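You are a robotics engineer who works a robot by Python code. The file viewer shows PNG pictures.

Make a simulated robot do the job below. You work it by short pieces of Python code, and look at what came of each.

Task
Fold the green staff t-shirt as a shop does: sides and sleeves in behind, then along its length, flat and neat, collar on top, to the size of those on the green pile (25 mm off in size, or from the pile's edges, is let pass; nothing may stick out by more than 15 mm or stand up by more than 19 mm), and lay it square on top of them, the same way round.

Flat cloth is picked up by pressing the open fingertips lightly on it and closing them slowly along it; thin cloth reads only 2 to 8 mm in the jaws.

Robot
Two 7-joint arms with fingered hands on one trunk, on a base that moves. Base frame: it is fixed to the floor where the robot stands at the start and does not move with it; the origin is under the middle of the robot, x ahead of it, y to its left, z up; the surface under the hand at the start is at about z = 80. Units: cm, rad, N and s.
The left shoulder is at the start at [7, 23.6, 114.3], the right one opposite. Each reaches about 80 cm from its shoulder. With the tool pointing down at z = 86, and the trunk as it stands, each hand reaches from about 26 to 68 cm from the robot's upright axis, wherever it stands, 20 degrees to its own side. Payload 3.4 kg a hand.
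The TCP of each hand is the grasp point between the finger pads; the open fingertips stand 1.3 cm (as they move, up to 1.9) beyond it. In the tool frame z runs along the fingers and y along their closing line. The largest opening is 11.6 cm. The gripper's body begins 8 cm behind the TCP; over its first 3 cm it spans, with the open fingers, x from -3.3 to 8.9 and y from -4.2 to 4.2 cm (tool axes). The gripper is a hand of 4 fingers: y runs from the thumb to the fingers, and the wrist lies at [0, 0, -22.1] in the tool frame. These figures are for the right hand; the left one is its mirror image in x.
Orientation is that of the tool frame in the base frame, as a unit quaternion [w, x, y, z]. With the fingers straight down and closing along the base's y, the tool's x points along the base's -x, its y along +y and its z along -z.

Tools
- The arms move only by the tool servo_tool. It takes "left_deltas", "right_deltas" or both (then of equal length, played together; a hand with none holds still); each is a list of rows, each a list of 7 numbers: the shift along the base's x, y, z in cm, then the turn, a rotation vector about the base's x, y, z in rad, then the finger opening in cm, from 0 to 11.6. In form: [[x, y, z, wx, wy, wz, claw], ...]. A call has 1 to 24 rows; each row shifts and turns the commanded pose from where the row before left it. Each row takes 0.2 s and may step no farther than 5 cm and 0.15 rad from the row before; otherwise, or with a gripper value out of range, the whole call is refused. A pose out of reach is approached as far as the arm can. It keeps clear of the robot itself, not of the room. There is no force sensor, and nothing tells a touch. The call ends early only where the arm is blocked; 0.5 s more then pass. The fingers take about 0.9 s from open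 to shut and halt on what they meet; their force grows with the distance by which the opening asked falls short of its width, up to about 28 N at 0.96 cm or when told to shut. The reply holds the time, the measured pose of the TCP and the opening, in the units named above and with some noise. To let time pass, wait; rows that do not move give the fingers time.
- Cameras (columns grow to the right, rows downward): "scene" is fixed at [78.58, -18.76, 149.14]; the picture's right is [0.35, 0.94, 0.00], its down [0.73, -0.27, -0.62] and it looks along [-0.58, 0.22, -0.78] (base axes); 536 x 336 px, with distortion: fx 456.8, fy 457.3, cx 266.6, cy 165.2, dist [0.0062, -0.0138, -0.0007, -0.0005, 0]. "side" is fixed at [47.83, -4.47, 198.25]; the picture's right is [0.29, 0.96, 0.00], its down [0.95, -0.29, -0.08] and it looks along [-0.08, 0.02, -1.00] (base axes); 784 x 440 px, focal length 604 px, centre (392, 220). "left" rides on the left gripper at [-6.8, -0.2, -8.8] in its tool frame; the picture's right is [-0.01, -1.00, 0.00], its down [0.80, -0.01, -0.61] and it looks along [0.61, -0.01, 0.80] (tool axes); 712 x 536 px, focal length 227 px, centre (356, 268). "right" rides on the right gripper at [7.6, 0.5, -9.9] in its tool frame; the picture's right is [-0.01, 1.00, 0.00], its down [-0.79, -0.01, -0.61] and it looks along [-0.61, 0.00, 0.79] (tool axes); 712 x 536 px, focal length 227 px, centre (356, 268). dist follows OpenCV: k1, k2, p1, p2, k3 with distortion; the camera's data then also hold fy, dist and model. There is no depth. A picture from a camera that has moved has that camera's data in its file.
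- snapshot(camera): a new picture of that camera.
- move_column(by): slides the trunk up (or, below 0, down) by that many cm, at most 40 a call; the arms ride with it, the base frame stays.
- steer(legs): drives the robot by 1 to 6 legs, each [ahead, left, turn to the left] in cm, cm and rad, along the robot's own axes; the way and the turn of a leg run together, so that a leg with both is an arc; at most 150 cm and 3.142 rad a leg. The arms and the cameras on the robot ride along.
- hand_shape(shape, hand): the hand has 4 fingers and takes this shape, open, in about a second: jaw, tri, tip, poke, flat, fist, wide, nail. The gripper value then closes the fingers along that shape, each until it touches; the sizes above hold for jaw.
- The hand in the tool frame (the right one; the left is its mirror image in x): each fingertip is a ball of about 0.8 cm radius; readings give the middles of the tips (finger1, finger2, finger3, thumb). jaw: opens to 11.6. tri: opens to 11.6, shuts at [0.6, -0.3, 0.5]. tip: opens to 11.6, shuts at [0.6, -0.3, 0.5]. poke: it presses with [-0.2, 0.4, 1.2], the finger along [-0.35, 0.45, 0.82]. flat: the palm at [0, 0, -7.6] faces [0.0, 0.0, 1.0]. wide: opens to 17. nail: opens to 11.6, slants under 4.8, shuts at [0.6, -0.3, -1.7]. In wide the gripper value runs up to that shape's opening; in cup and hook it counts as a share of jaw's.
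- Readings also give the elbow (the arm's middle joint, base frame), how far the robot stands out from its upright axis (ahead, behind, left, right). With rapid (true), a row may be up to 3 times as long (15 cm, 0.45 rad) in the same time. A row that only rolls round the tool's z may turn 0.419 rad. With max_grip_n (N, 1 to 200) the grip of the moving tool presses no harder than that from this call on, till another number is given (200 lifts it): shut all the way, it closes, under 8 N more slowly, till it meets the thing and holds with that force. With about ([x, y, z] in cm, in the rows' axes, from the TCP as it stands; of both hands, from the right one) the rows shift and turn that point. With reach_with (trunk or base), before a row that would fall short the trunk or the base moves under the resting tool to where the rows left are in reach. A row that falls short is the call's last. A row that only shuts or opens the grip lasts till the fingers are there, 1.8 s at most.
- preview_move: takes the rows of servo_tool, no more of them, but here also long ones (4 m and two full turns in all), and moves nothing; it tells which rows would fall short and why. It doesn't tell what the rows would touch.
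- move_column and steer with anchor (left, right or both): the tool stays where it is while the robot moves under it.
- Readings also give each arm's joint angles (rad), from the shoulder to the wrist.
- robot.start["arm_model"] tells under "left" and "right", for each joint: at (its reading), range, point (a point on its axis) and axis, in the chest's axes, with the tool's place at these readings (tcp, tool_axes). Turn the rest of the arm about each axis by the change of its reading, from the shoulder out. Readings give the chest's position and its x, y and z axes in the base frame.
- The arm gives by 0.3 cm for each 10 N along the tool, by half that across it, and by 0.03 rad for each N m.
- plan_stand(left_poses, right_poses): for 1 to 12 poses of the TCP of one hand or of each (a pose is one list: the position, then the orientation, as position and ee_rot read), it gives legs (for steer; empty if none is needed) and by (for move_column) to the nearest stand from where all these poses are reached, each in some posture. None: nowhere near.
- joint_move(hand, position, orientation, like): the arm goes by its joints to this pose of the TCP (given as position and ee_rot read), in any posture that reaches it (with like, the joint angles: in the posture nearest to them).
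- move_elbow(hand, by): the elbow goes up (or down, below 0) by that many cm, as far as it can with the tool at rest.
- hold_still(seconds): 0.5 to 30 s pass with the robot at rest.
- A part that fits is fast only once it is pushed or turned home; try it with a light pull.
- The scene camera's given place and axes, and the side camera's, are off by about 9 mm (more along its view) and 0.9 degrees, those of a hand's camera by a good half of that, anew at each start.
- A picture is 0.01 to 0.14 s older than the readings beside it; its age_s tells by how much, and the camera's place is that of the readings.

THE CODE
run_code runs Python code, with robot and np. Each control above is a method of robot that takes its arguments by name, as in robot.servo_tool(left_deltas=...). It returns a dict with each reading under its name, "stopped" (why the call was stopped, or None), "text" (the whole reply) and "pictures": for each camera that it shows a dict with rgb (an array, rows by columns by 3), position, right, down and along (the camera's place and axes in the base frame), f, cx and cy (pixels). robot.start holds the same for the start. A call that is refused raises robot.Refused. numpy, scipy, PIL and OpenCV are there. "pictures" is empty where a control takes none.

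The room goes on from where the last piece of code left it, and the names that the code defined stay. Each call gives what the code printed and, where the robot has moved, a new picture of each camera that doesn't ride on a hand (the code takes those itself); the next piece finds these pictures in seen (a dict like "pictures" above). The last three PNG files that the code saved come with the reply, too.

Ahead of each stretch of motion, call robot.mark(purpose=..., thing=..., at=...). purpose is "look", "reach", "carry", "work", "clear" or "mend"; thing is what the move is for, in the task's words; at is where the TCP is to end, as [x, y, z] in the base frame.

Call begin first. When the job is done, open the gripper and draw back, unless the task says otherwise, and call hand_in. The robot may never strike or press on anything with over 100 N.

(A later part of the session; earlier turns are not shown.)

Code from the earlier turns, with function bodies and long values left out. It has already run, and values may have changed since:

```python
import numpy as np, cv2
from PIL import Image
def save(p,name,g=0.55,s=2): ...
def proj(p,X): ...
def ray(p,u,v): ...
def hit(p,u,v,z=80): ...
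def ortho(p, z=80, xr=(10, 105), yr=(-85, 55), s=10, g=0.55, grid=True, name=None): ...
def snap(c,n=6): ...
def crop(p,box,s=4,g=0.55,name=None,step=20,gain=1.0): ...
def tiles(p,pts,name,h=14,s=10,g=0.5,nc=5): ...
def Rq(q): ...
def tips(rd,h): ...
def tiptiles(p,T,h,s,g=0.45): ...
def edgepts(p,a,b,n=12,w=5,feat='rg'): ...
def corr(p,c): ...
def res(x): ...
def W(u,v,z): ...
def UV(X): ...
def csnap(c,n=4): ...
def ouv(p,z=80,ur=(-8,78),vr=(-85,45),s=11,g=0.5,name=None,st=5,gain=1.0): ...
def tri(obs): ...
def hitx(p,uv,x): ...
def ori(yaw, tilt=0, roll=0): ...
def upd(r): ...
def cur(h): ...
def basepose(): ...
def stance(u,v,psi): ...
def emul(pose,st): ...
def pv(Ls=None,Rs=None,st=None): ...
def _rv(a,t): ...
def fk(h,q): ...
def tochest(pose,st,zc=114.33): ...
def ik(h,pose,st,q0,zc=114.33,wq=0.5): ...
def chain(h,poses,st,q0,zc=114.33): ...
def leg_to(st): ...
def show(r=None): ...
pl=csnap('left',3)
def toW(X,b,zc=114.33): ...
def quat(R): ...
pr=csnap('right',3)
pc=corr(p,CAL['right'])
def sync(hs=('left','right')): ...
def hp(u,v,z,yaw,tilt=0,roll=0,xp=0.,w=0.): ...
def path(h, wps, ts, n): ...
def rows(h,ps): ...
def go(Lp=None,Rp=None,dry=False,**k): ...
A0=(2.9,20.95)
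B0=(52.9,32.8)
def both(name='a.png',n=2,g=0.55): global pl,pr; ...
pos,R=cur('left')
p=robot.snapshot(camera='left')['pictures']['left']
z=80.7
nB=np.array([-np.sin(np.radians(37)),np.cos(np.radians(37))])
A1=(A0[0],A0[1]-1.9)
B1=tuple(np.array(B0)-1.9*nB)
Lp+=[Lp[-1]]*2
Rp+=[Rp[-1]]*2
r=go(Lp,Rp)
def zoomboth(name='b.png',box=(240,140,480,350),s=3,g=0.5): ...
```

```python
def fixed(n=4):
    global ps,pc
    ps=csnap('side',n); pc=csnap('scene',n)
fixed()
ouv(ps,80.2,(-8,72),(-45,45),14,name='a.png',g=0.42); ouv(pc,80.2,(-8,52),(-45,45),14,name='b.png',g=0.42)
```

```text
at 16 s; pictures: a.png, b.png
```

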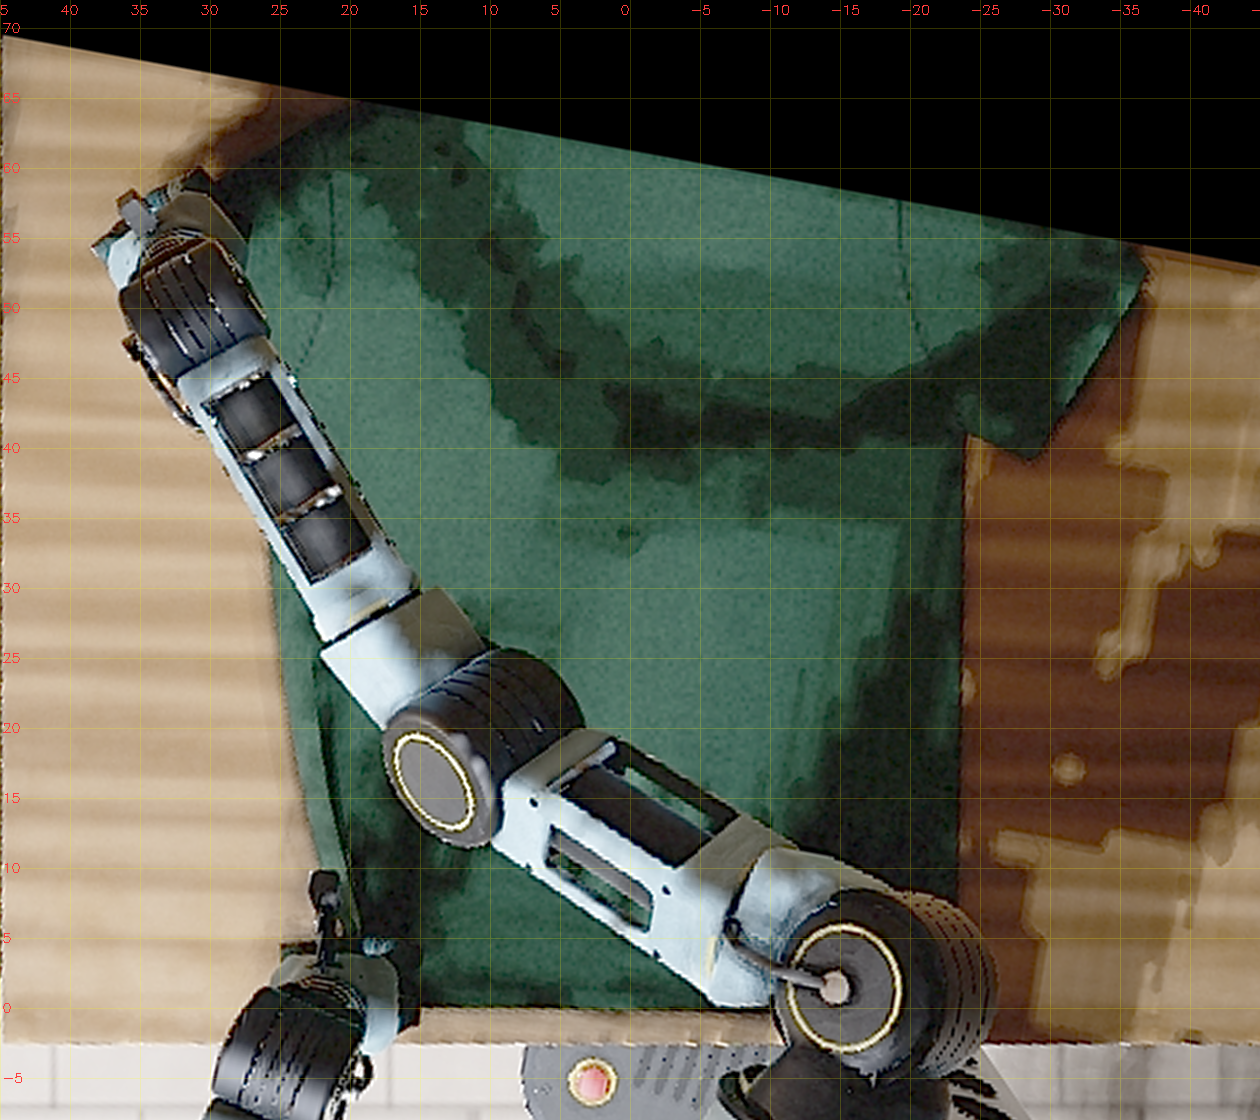

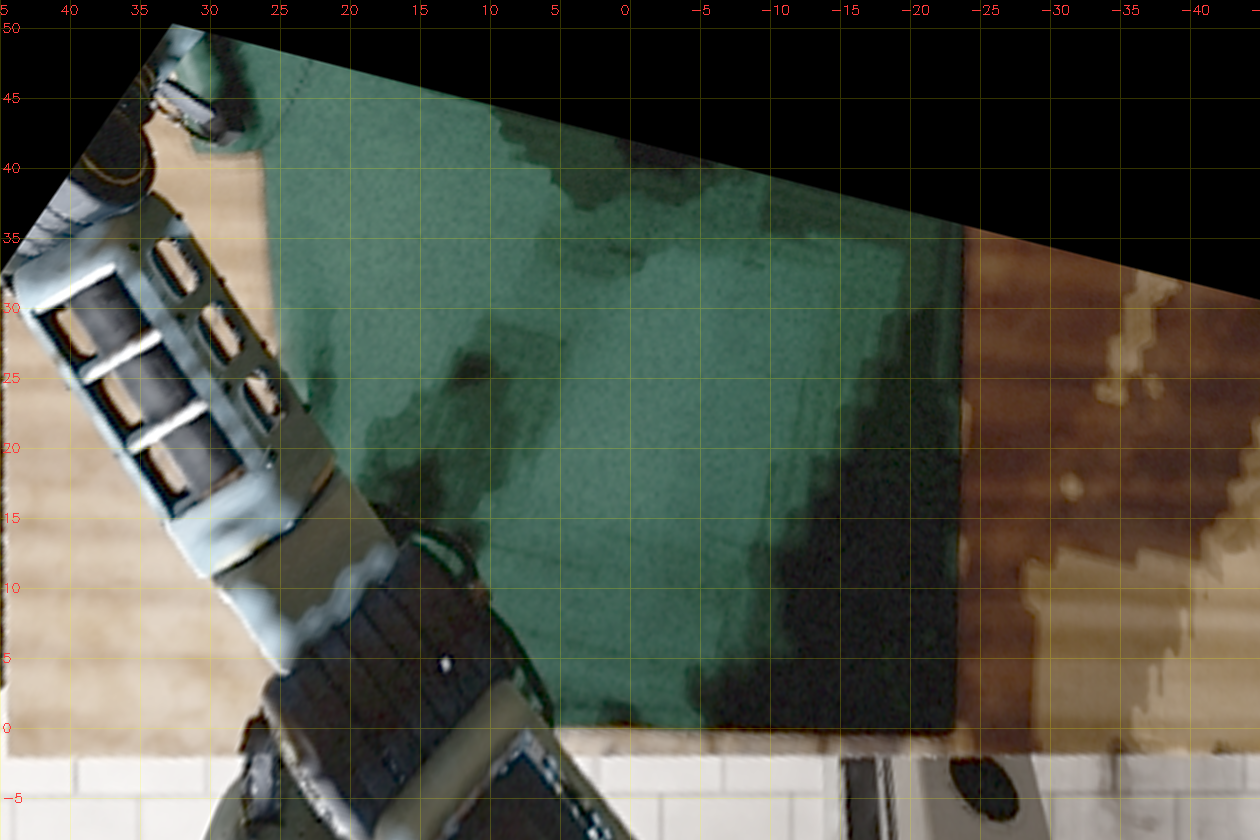

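```python
Lp=path('left',[hp(2.9,18.0,82.3,0),hp(2.9,15.6,83.6,0)],[.45,1],12)
Rp=path('right',[hp(54.1,25.5,88.2,28,32,xp=1.9),hp(54.0,14.5,95,8,30,xp=1.9)],[.45,1],12)
go(Lp,Rp,dry=True)
robot.mark(purpose='work',thing='fold the left side and sleeve of the green t-shirt in',at=W(54,-0.8,82).round(1).tolist())
r=go(Lp,Rp); both(); zoomboth(box=(200,100,520,380),s=2.2)
```

```text
left max step 0.47 0.000
right max step 2.21 0.053
every row is in reach
t 20.0 stopped None base uv [-15.1 -12.4] psi 69.6 chest z 114.42
left [ 2.87 15.51 84.17] w 1.24 q [ 1.45  0.08 -1.72  1.81 -1.72  1.44 -1.04] elb [-25.  28. 111.]
   tips [[4.75, 16.15, 84.11], [0.99, 16.3, 84.0], [0.91, 14.7, 83.95], [4.81, 14.46, 83.91]]
right [55.37 14.58 96.51] w 1.0 q [ 1.   -0.09  0.88  1.63  2.25  1.61  1.51] elb [ 18.   9. 101.]
   tips [[53.7, 14.96, 95.47], [57.0, 15.31, 97.36], [57.16, 14.29, 97.18], [54.1, 13.45, 95.41]]
  err left [-0.04 -0.08  0.07] [-0.002  0.     0.002]
  err right [-0.02 -0.11  0.13] [ 0.006  0.002 -0.003]
at 21 s; pictures: scene, side, a.png, b.png
```

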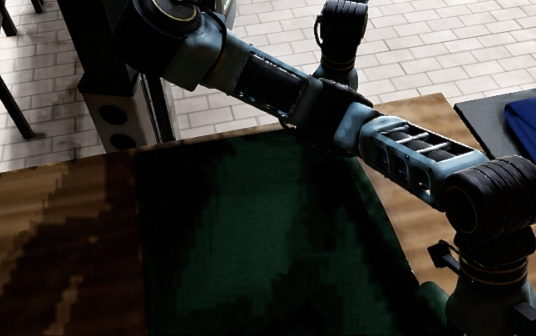

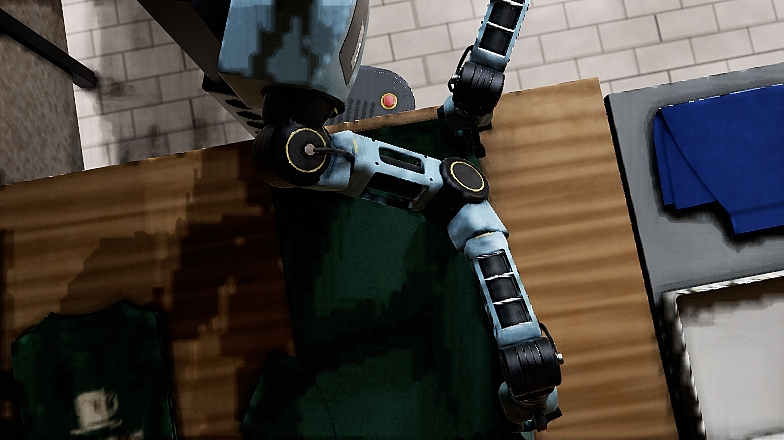

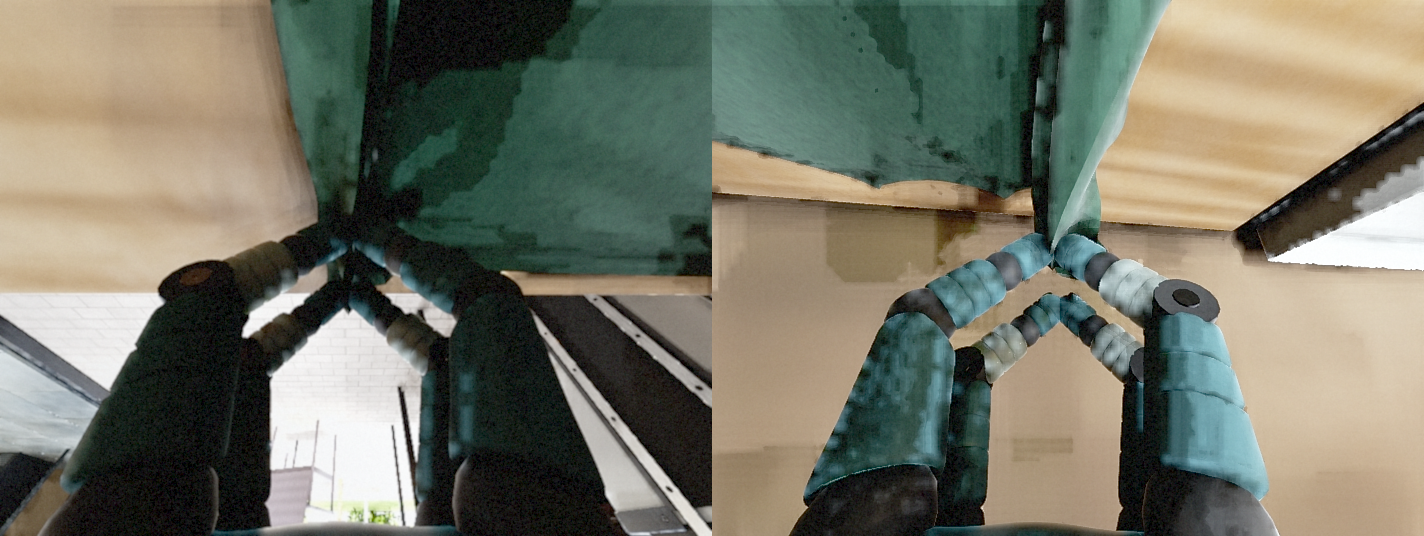

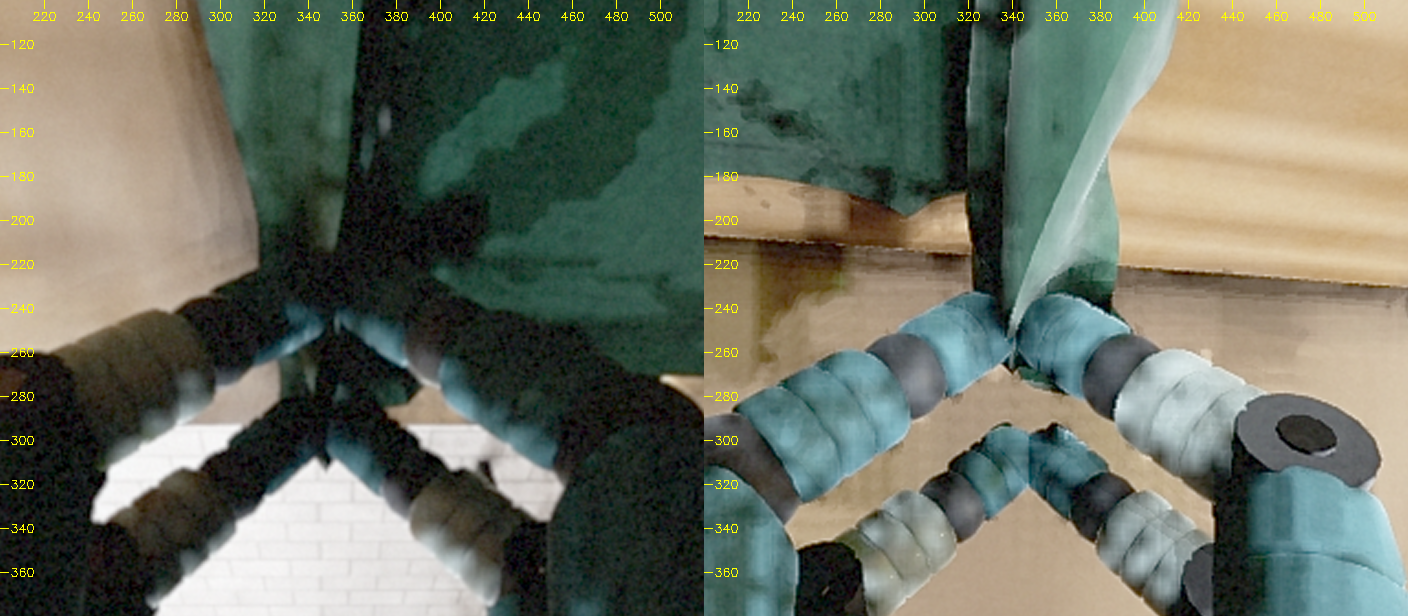

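```python
fixed()
crop(pc,(280,90,536,336),4,0.4,'a.png')
Image.fromarray(np.hstack([crop(csnap('left',5),(160,0,560,330),2,0.42),crop(csnap('right',5),(160,0,560,330),2,0.5)])).save('b.png')
Lp=path('left',[hp(2.9,12.3,82.0,0,0,10)],[1],12)
Rp=path('right',[hp(54.0,6.5,88.8,-8,25,8,xp=1.9),hp(54.0,-0.8,82.2,-22,18,12,xp=1.9)],[.5,1],12)
go(Lp,Rp,dry=True)
```

```text
left max step 0.31 0.015
right max step 1.79 0.044
every row is in reach
at 25 s; pictures: scene, side, a.png, b.png
```

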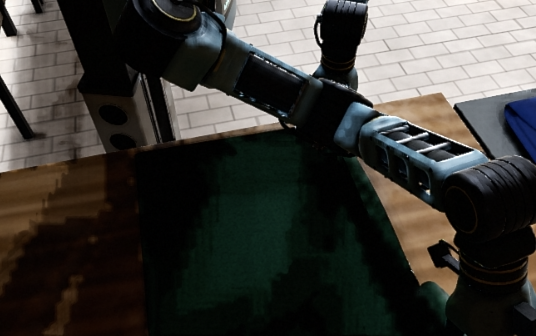

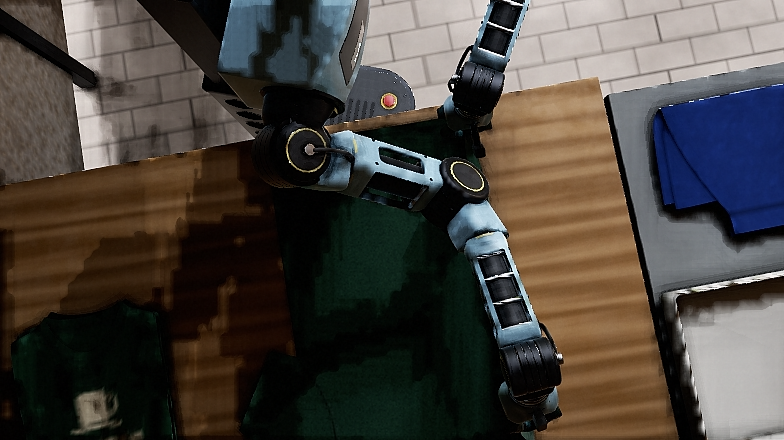

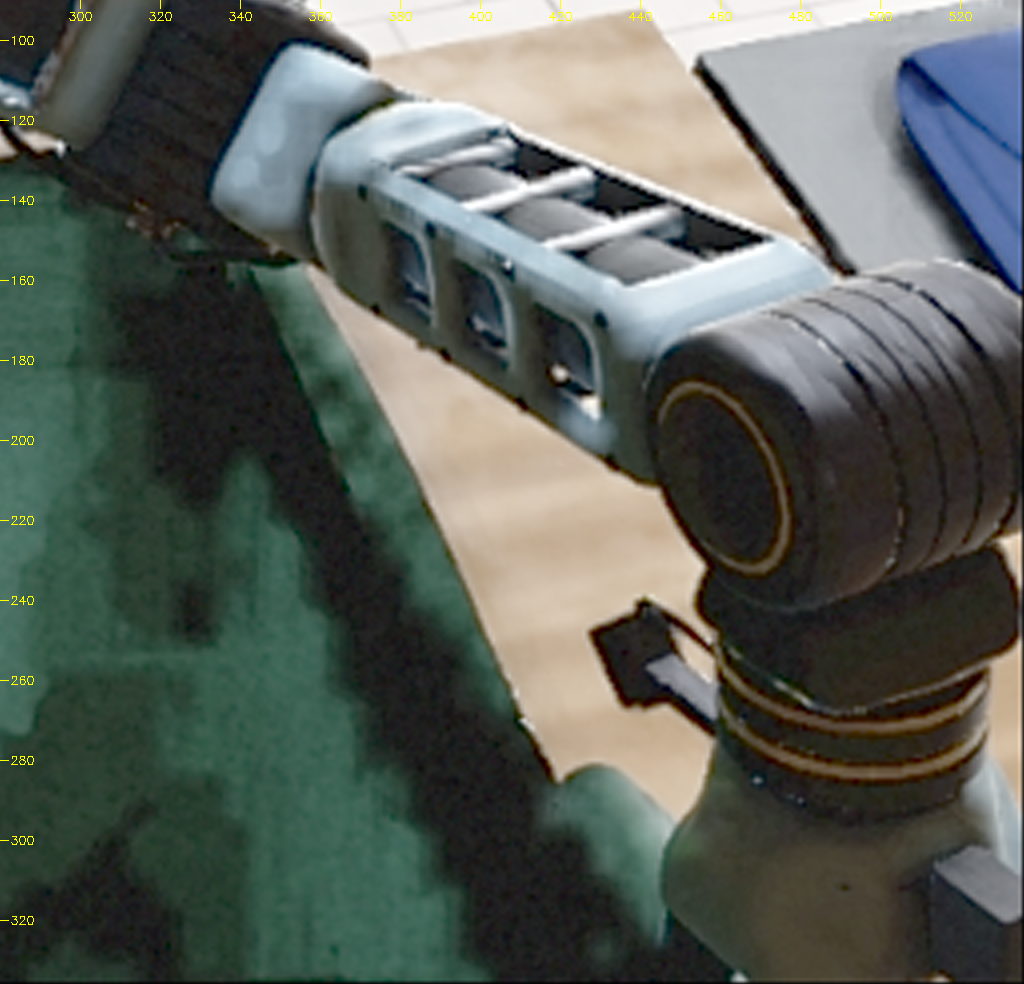

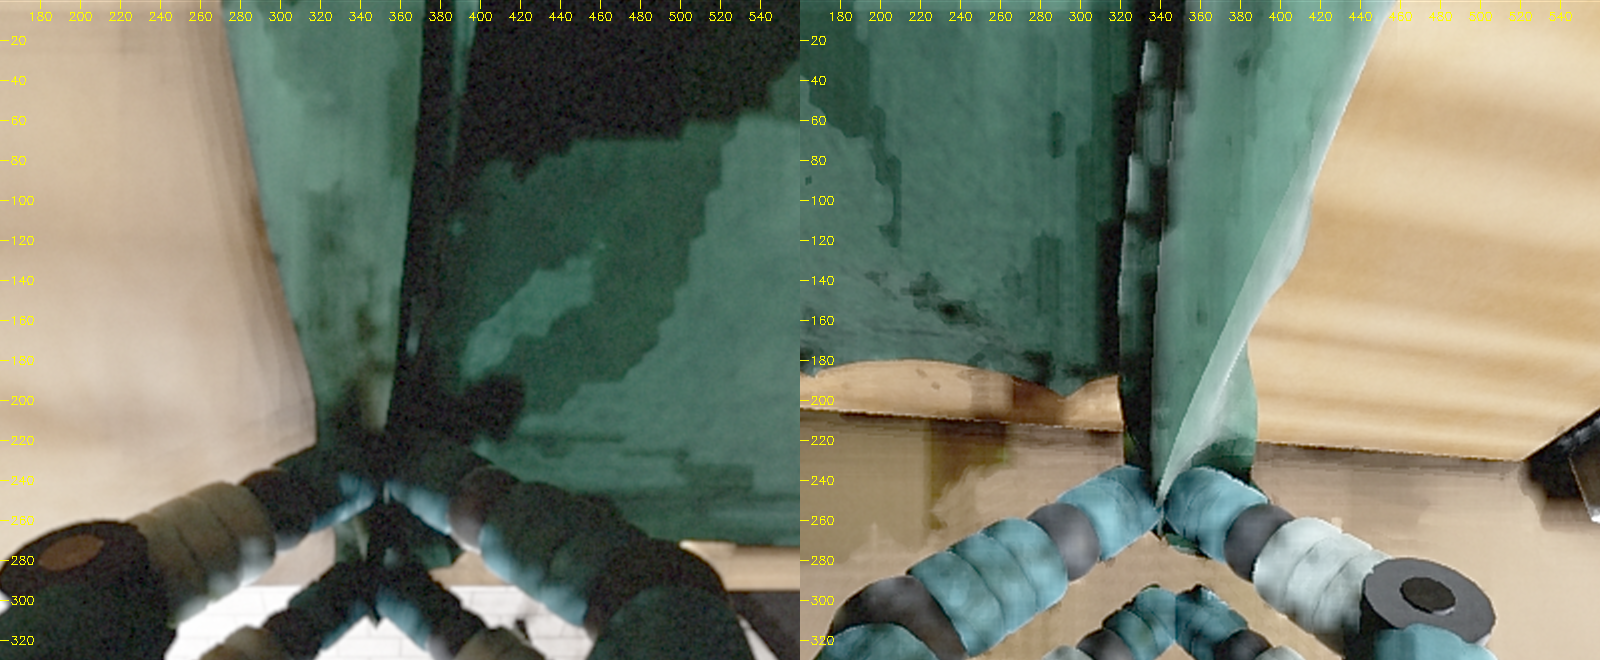

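```python
r=go(Lp,Rp); both(); fixed(3)
Image.fromarray(np.hstack([ouv(ps,80.5,(-8,72),(-30,30),12,g=0.42),ouv(pc,80.5,(-8,72),(-30,30),12,g=0.42)])).save('b.png')
```

```text
t 28.1 stopped None base uv [-15.1 -12.4] psi 69.6 chest z 114.28
left [ 2.93 12.13 82.64] w 1.23 q [ 1.47 -0.07 -1.82  1.86 -1.86  1.49 -0.8 ] elb [-21.  26. 111.]
   tips [[4.81, 12.76, 82.69], [1.05, 12.93, 82.6], [1.03, 11.47, 82.31], [4.86, 11.13, 82.21]]
right [55.48 -1.6  83.43] w 1.0 q [ 0.86 -0.02  1.35  1.8   2.47  1.56  1.58] elb [19.  5. 97.]
   tips [[54.02, -0.35, 82.87], [57.37, -1.81, 84.01], [57.04, -2.73, 83.63], [53.71, -1.83, 82.47]]
  err left [ 0.02 -0.09  0.15] [-0.006  0.     0.002]
  err right [-0.02 -0.09  0.18] [ 0.001  0.001 -0.003]
at 28 s; pictures: scene, side, a.png, b.png
```

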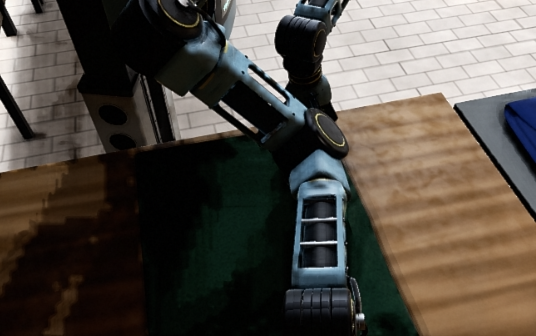

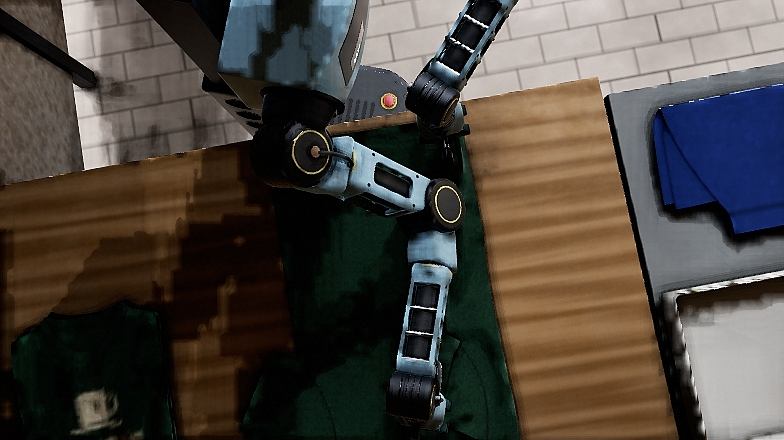

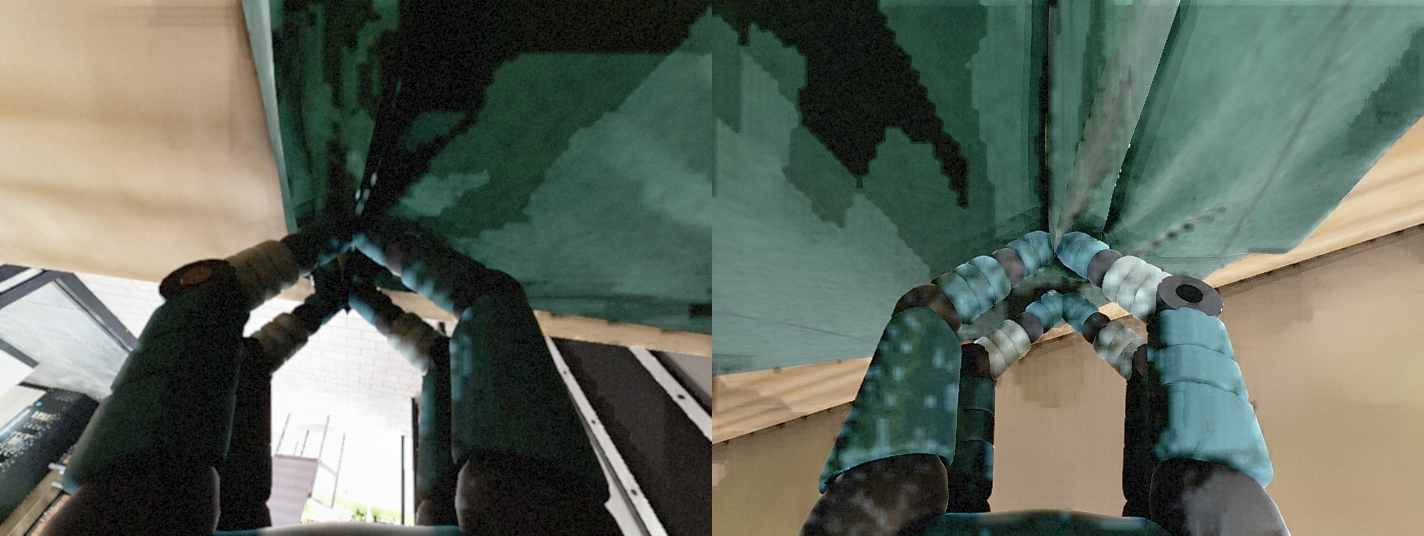

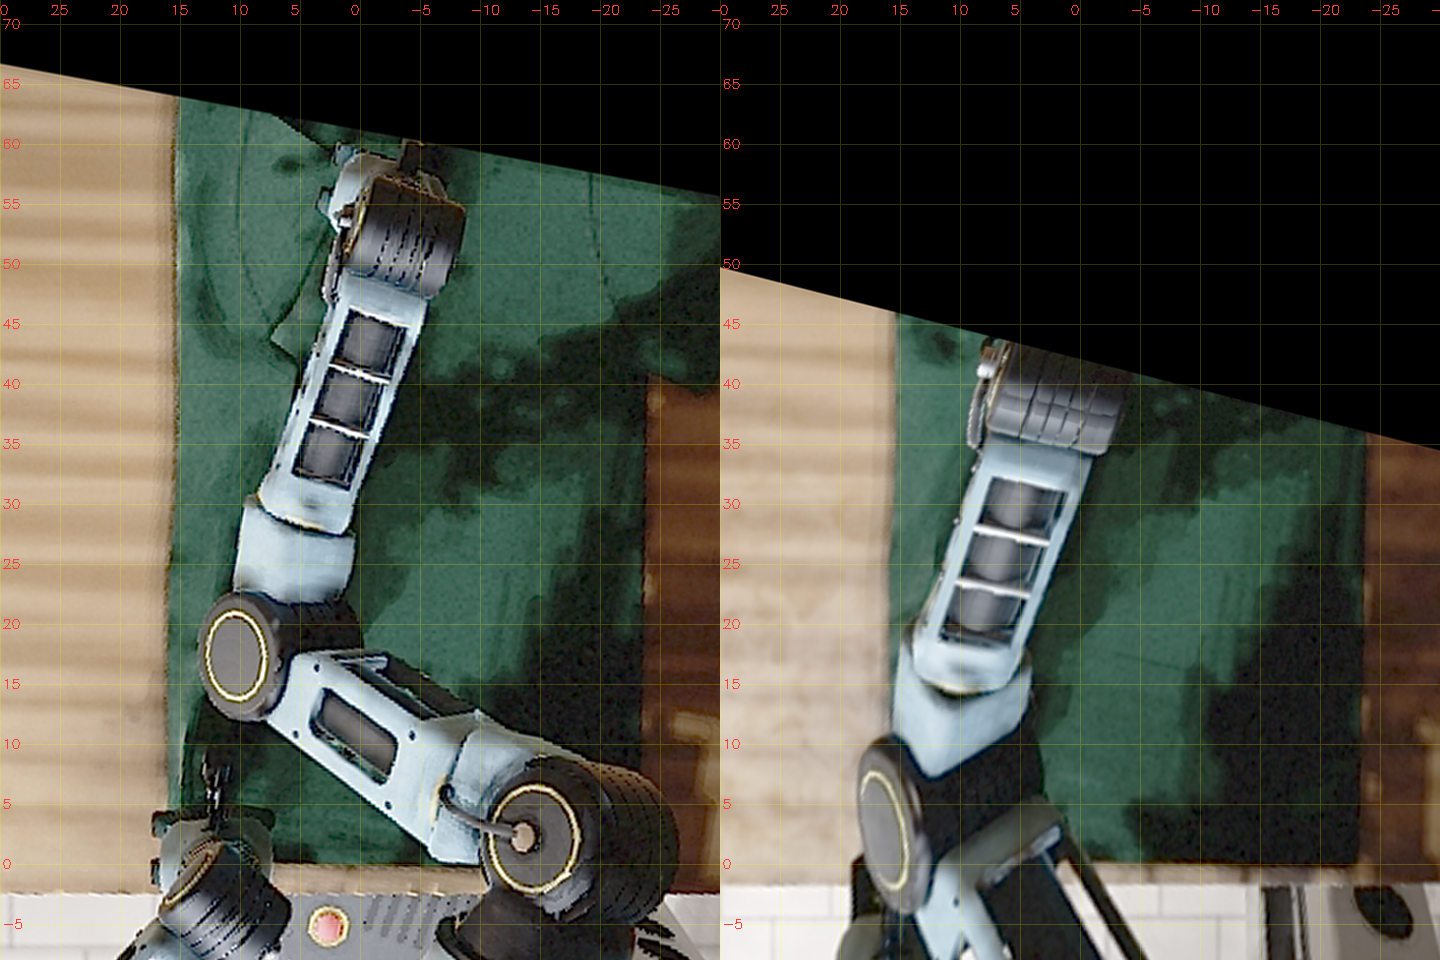

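```python
Lp=path('left',[hp(2.9,9.3,82.0,0,0,3,w=5)],[1],6)
Rp=path('right',[hp(52.9,-3.6,82.0,-22,15,3,xp=1.9,w=5)],[1],6)
robot.mark(purpose='clear',thing='left flap of the green t-shirt',at=W(2.9,9.3,82.5).round(1).tolist())
r=go(Lp,Rp); both(n=3,g=0.48); fixed(3)
Image.fromarray(np.hstack([ouv(ps,80.5,(-8,72),(-30,30),12,g=0.42),ouv(pc,80.5,(-8,72),(-30,30),12,g=0.42)])).save('b.png')
```

```text
t 29.8 stopped None base uv [-15.1 -12.4] psi 69.6 chest z 114.36
left [ 2.86  9.12 82.66] w 4.92 q [ 1.43 -0.06 -1.78  1.87 -1.81  1.46 -0.81] elb [-21.  26. 110.]
   tips [[4.77, 12.5, 82.44], [1.0, 12.45, 82.33], [1.07, 5.83, 82.1], [4.76, 5.85, 82.04]]
right [54.47 -4.42 83.08] w 4.96 q [0.83 0.04 1.31 1.75 2.35 1.64 1.62] elb [20.  4. 96.]
   tips [[54.05, -0.77, 82.32], [57.46, -2.1, 83.25], [55.14, -8.21, 82.89], [51.77, -6.9, 81.91]]
  err left [-0.06 -0.15  0.16] [-0.002  0.003  0.002]
  err right [-0.02 -0.15  0.11] [ 0.008 -0.     0.001]
at 30 s; pictures: scene, side, a.png, b.png
```

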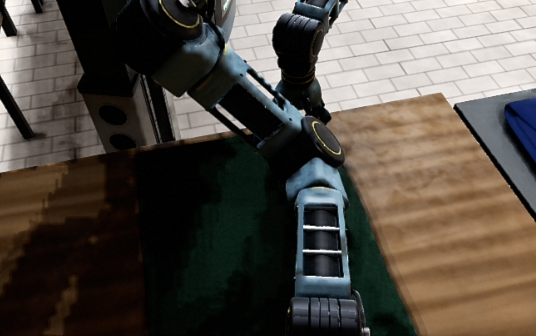

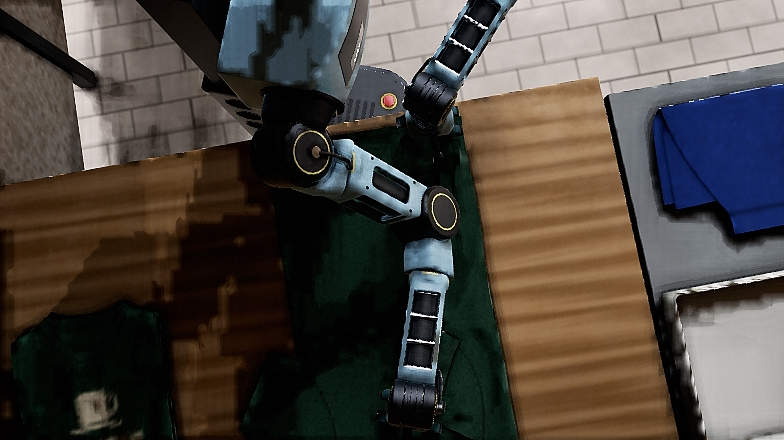

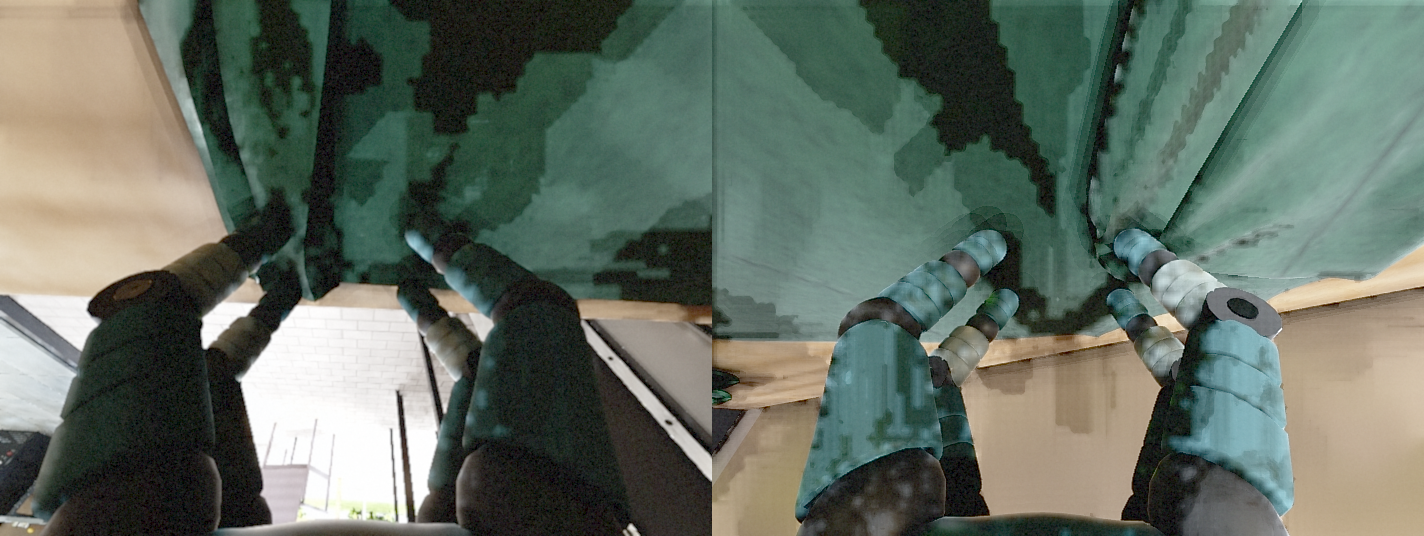

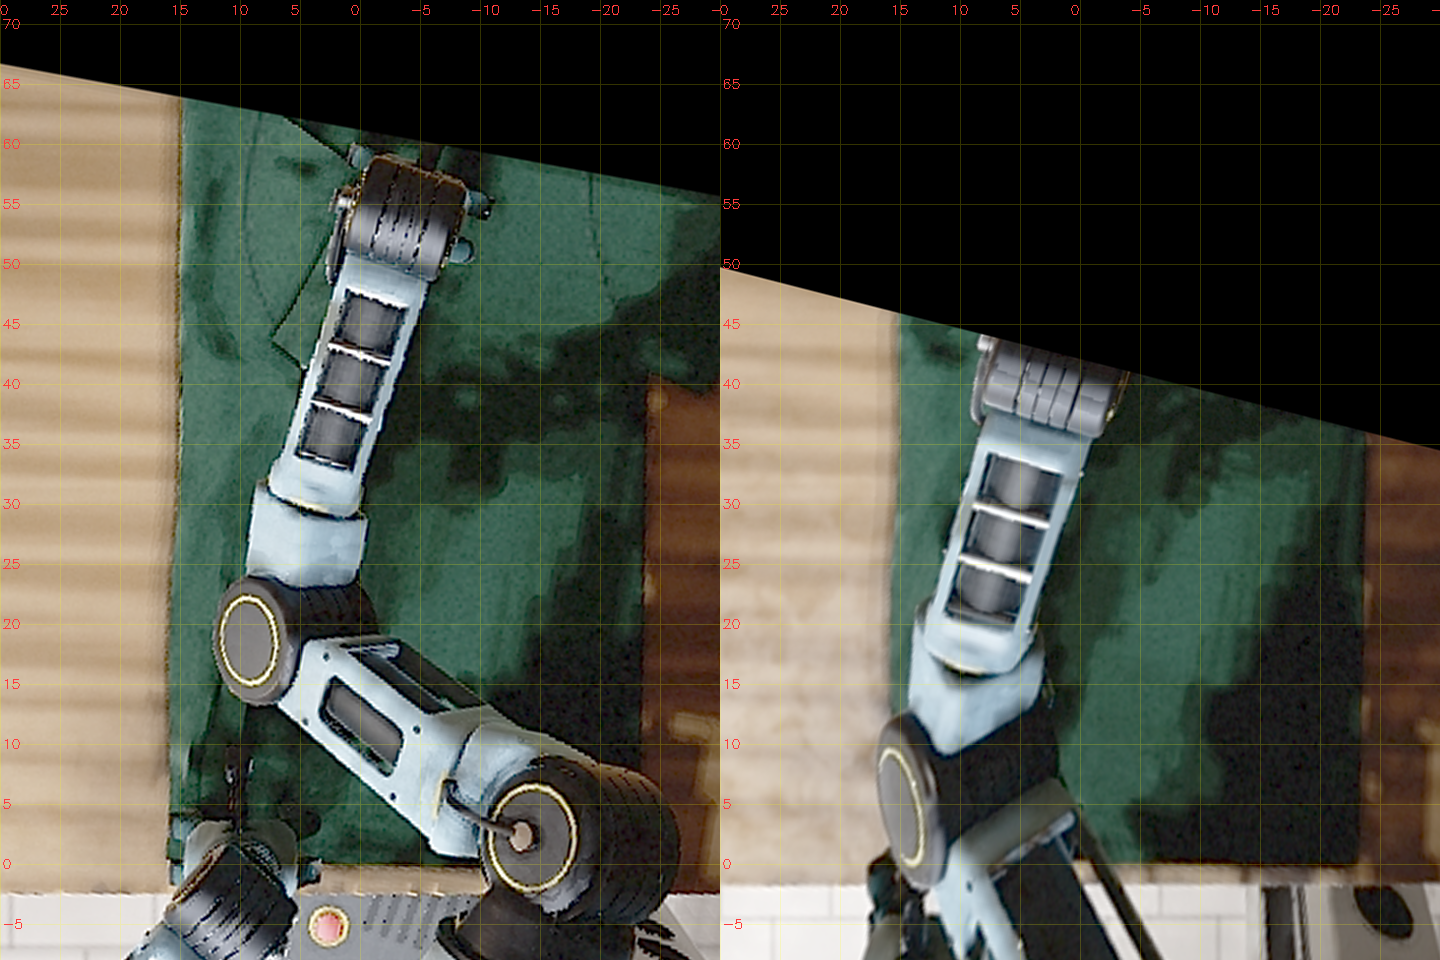

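```python
def tp_(u,v,z,yaw,tilt,roll,pt,w):
    R=ori(yaw,tilt,roll); return (W(u,v,z)-R.apply(pt),R,w)
Lp=path('left',[tp_(2.9,11.6,81.55,0,0,-6,[0,3.3,.5],5),tp_(2.9,4.8,81.35,0,0,-12,[0,3.3,.5],5)],[.25,1],12)
Rp=path('right',[tp_(53.5,-1.5,81.6,-22,8,-3,[1.9,3.3,.5],5),tp_(50.5,-7.5,81.4,-22,3,-8,[1.9,3.3,.5],5)],[.25,1],12)
go(Lp,Rp,dry=True)
robot.mark(purpose='work',thing='smooth the left flap of the green t-shirt',at=Lp[-1][0].round(1).tolist())
r=go(Lp,Rp); both(n=3,g=0.48); fixed(3)
def top2(name='b.png',z=80.5,ur=(-8,72),vr=(-40,25),s=11):
    Image.fromarray(np.hstack([ouv(ps,z,ur,vr,s,g=0.42),ouv(pc,z,ur,vr,s,g=0.42)])).save(name)
top2()
```

```text
left max step 1.04 0.052
right max step 0.99 0.054
every row is in reach
t 32.7 stopped None base uv [-15.1 -12.4] psi 69.6 chest z 114.31
left [ 2.84  1.55 82.72] w 4.94 q [ 1.31 -0.09 -1.74  1.88 -1.71  1.37 -0.8 ] elb [-21.  25. 107.]
   tips [[4.75, 4.77, 81.67], [0.98, 4.68, 81.57], [1.05, -1.78, 83.0], [4.74, -1.77, 82.94]]
right [ 50.97 -11.31  82.58] w 4.99 q [0.93 0.15 1.45 1.68 2.07 1.76 1.44] elb [24.  4. 99.]
   tips [[50.42, -7.62, 81.6], [53.94, -9.12, 81.72], [51.5, -15.13, 82.62], [48.02, -13.78, 82.42]]
  err left [-0.07 -0.12  0.19] [0.007 0.002 0.003]
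  err right [-0.06 -0.15  0.13] [ 0.004 -0.001 -0.001]
at 33 s; pictures: scene, side, a.png, b.png
```

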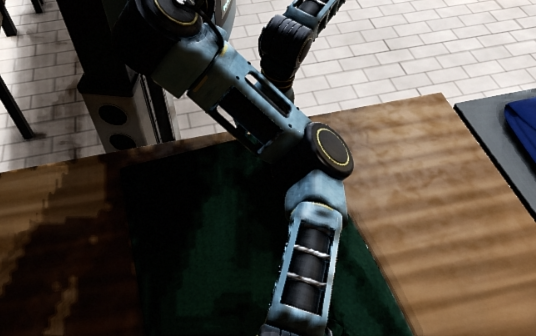

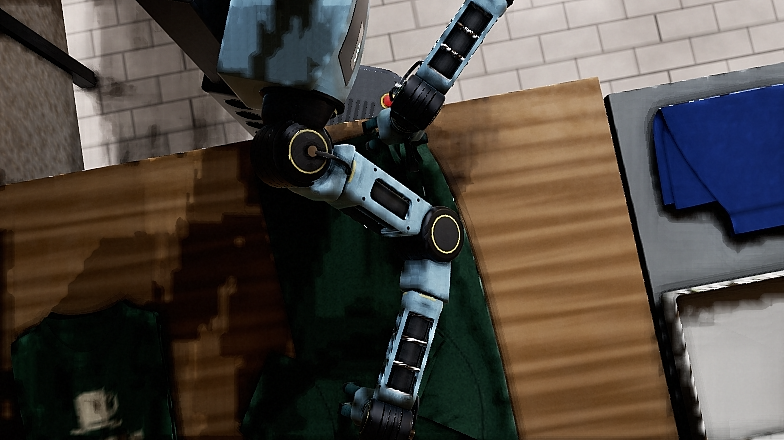

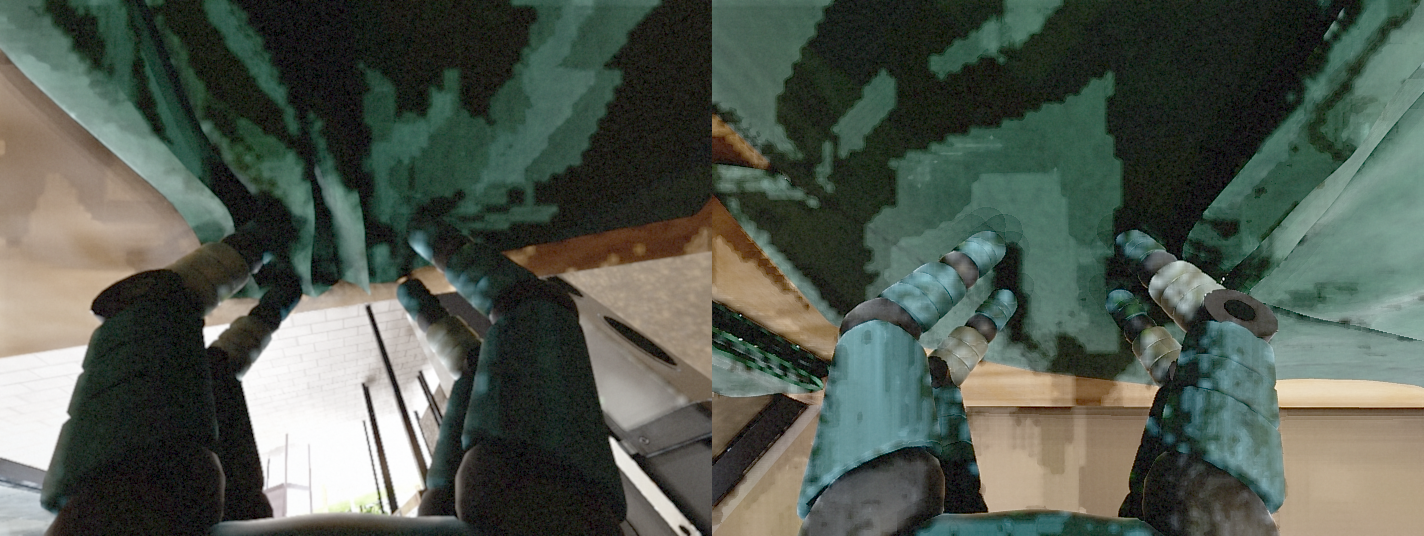

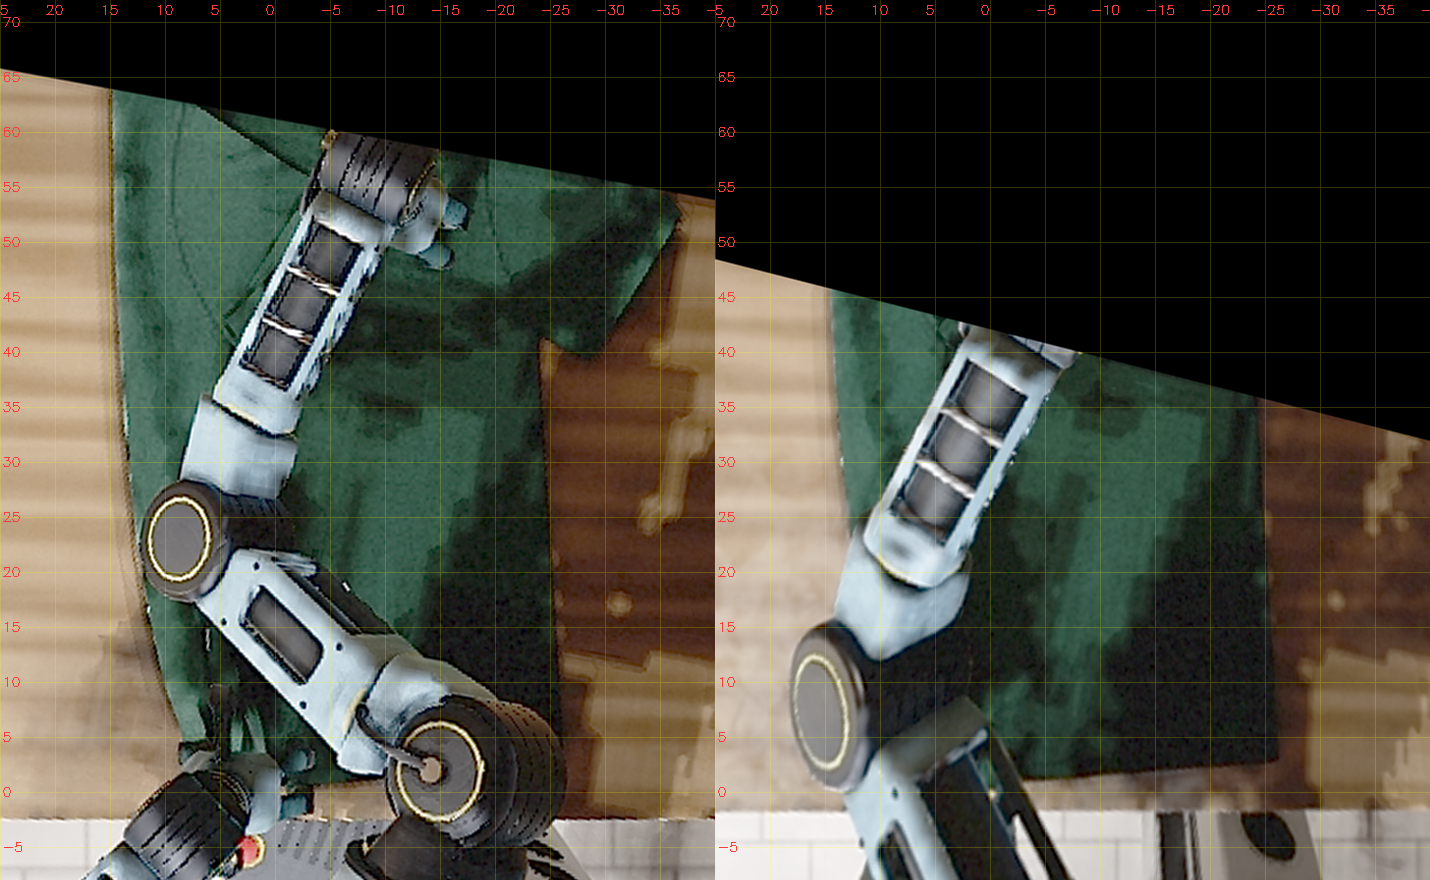

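```python
Lp=path('left',[tp_(2.7,11.6,81.3,0,0,-7,[0,3.3,.5],5),tp_(2.6,12.8,81.3,0,0,-6,[0,3.3,.5],5)],[.8,1],12)
robot.mark(purpose='mend',thing='hem corner of the green t-shirt',at=Lp[-1][0].round(1).tolist())
r=go(Lp,None); both(n=3,g=0.48); fixed(3); top2()
```

```text
t 36.1 stopped None base uv [-15.1 -12.4] psi 69.6 chest z 114.31
left [ 2.58  9.48 82.34] w 4.94 q [ 1.38  0.03 -1.74  1.85 -1.72  1.39 -0.95] elb [-24.  27. 109.]
   tips [[4.48, 12.7, 81.48], [0.71, 12.8, 81.48], [0.78, 6.15, 82.29], [4.47, 6.15, 82.23]]
right [ 50.96 -11.27  82.58] w 4.99 q [0.93 0.15 1.44 1.68 2.07 1.76 1.44] elb [24.  4. 99.]
   tips [[50.42, -7.58, 81.59], [53.93, -9.08, 81.71], [51.5, -15.09, 82.63], [48.02, -13.74, 82.43]]
  err left [-0.03 -0.09  0.2 ] [ 0.001  0.002 -0.   ]
  err right [-0.06 -0.11  0.13] [ 0.003  0.002 -0.001]
at 36 s; pictures: scene, side, a.png, b.png
```

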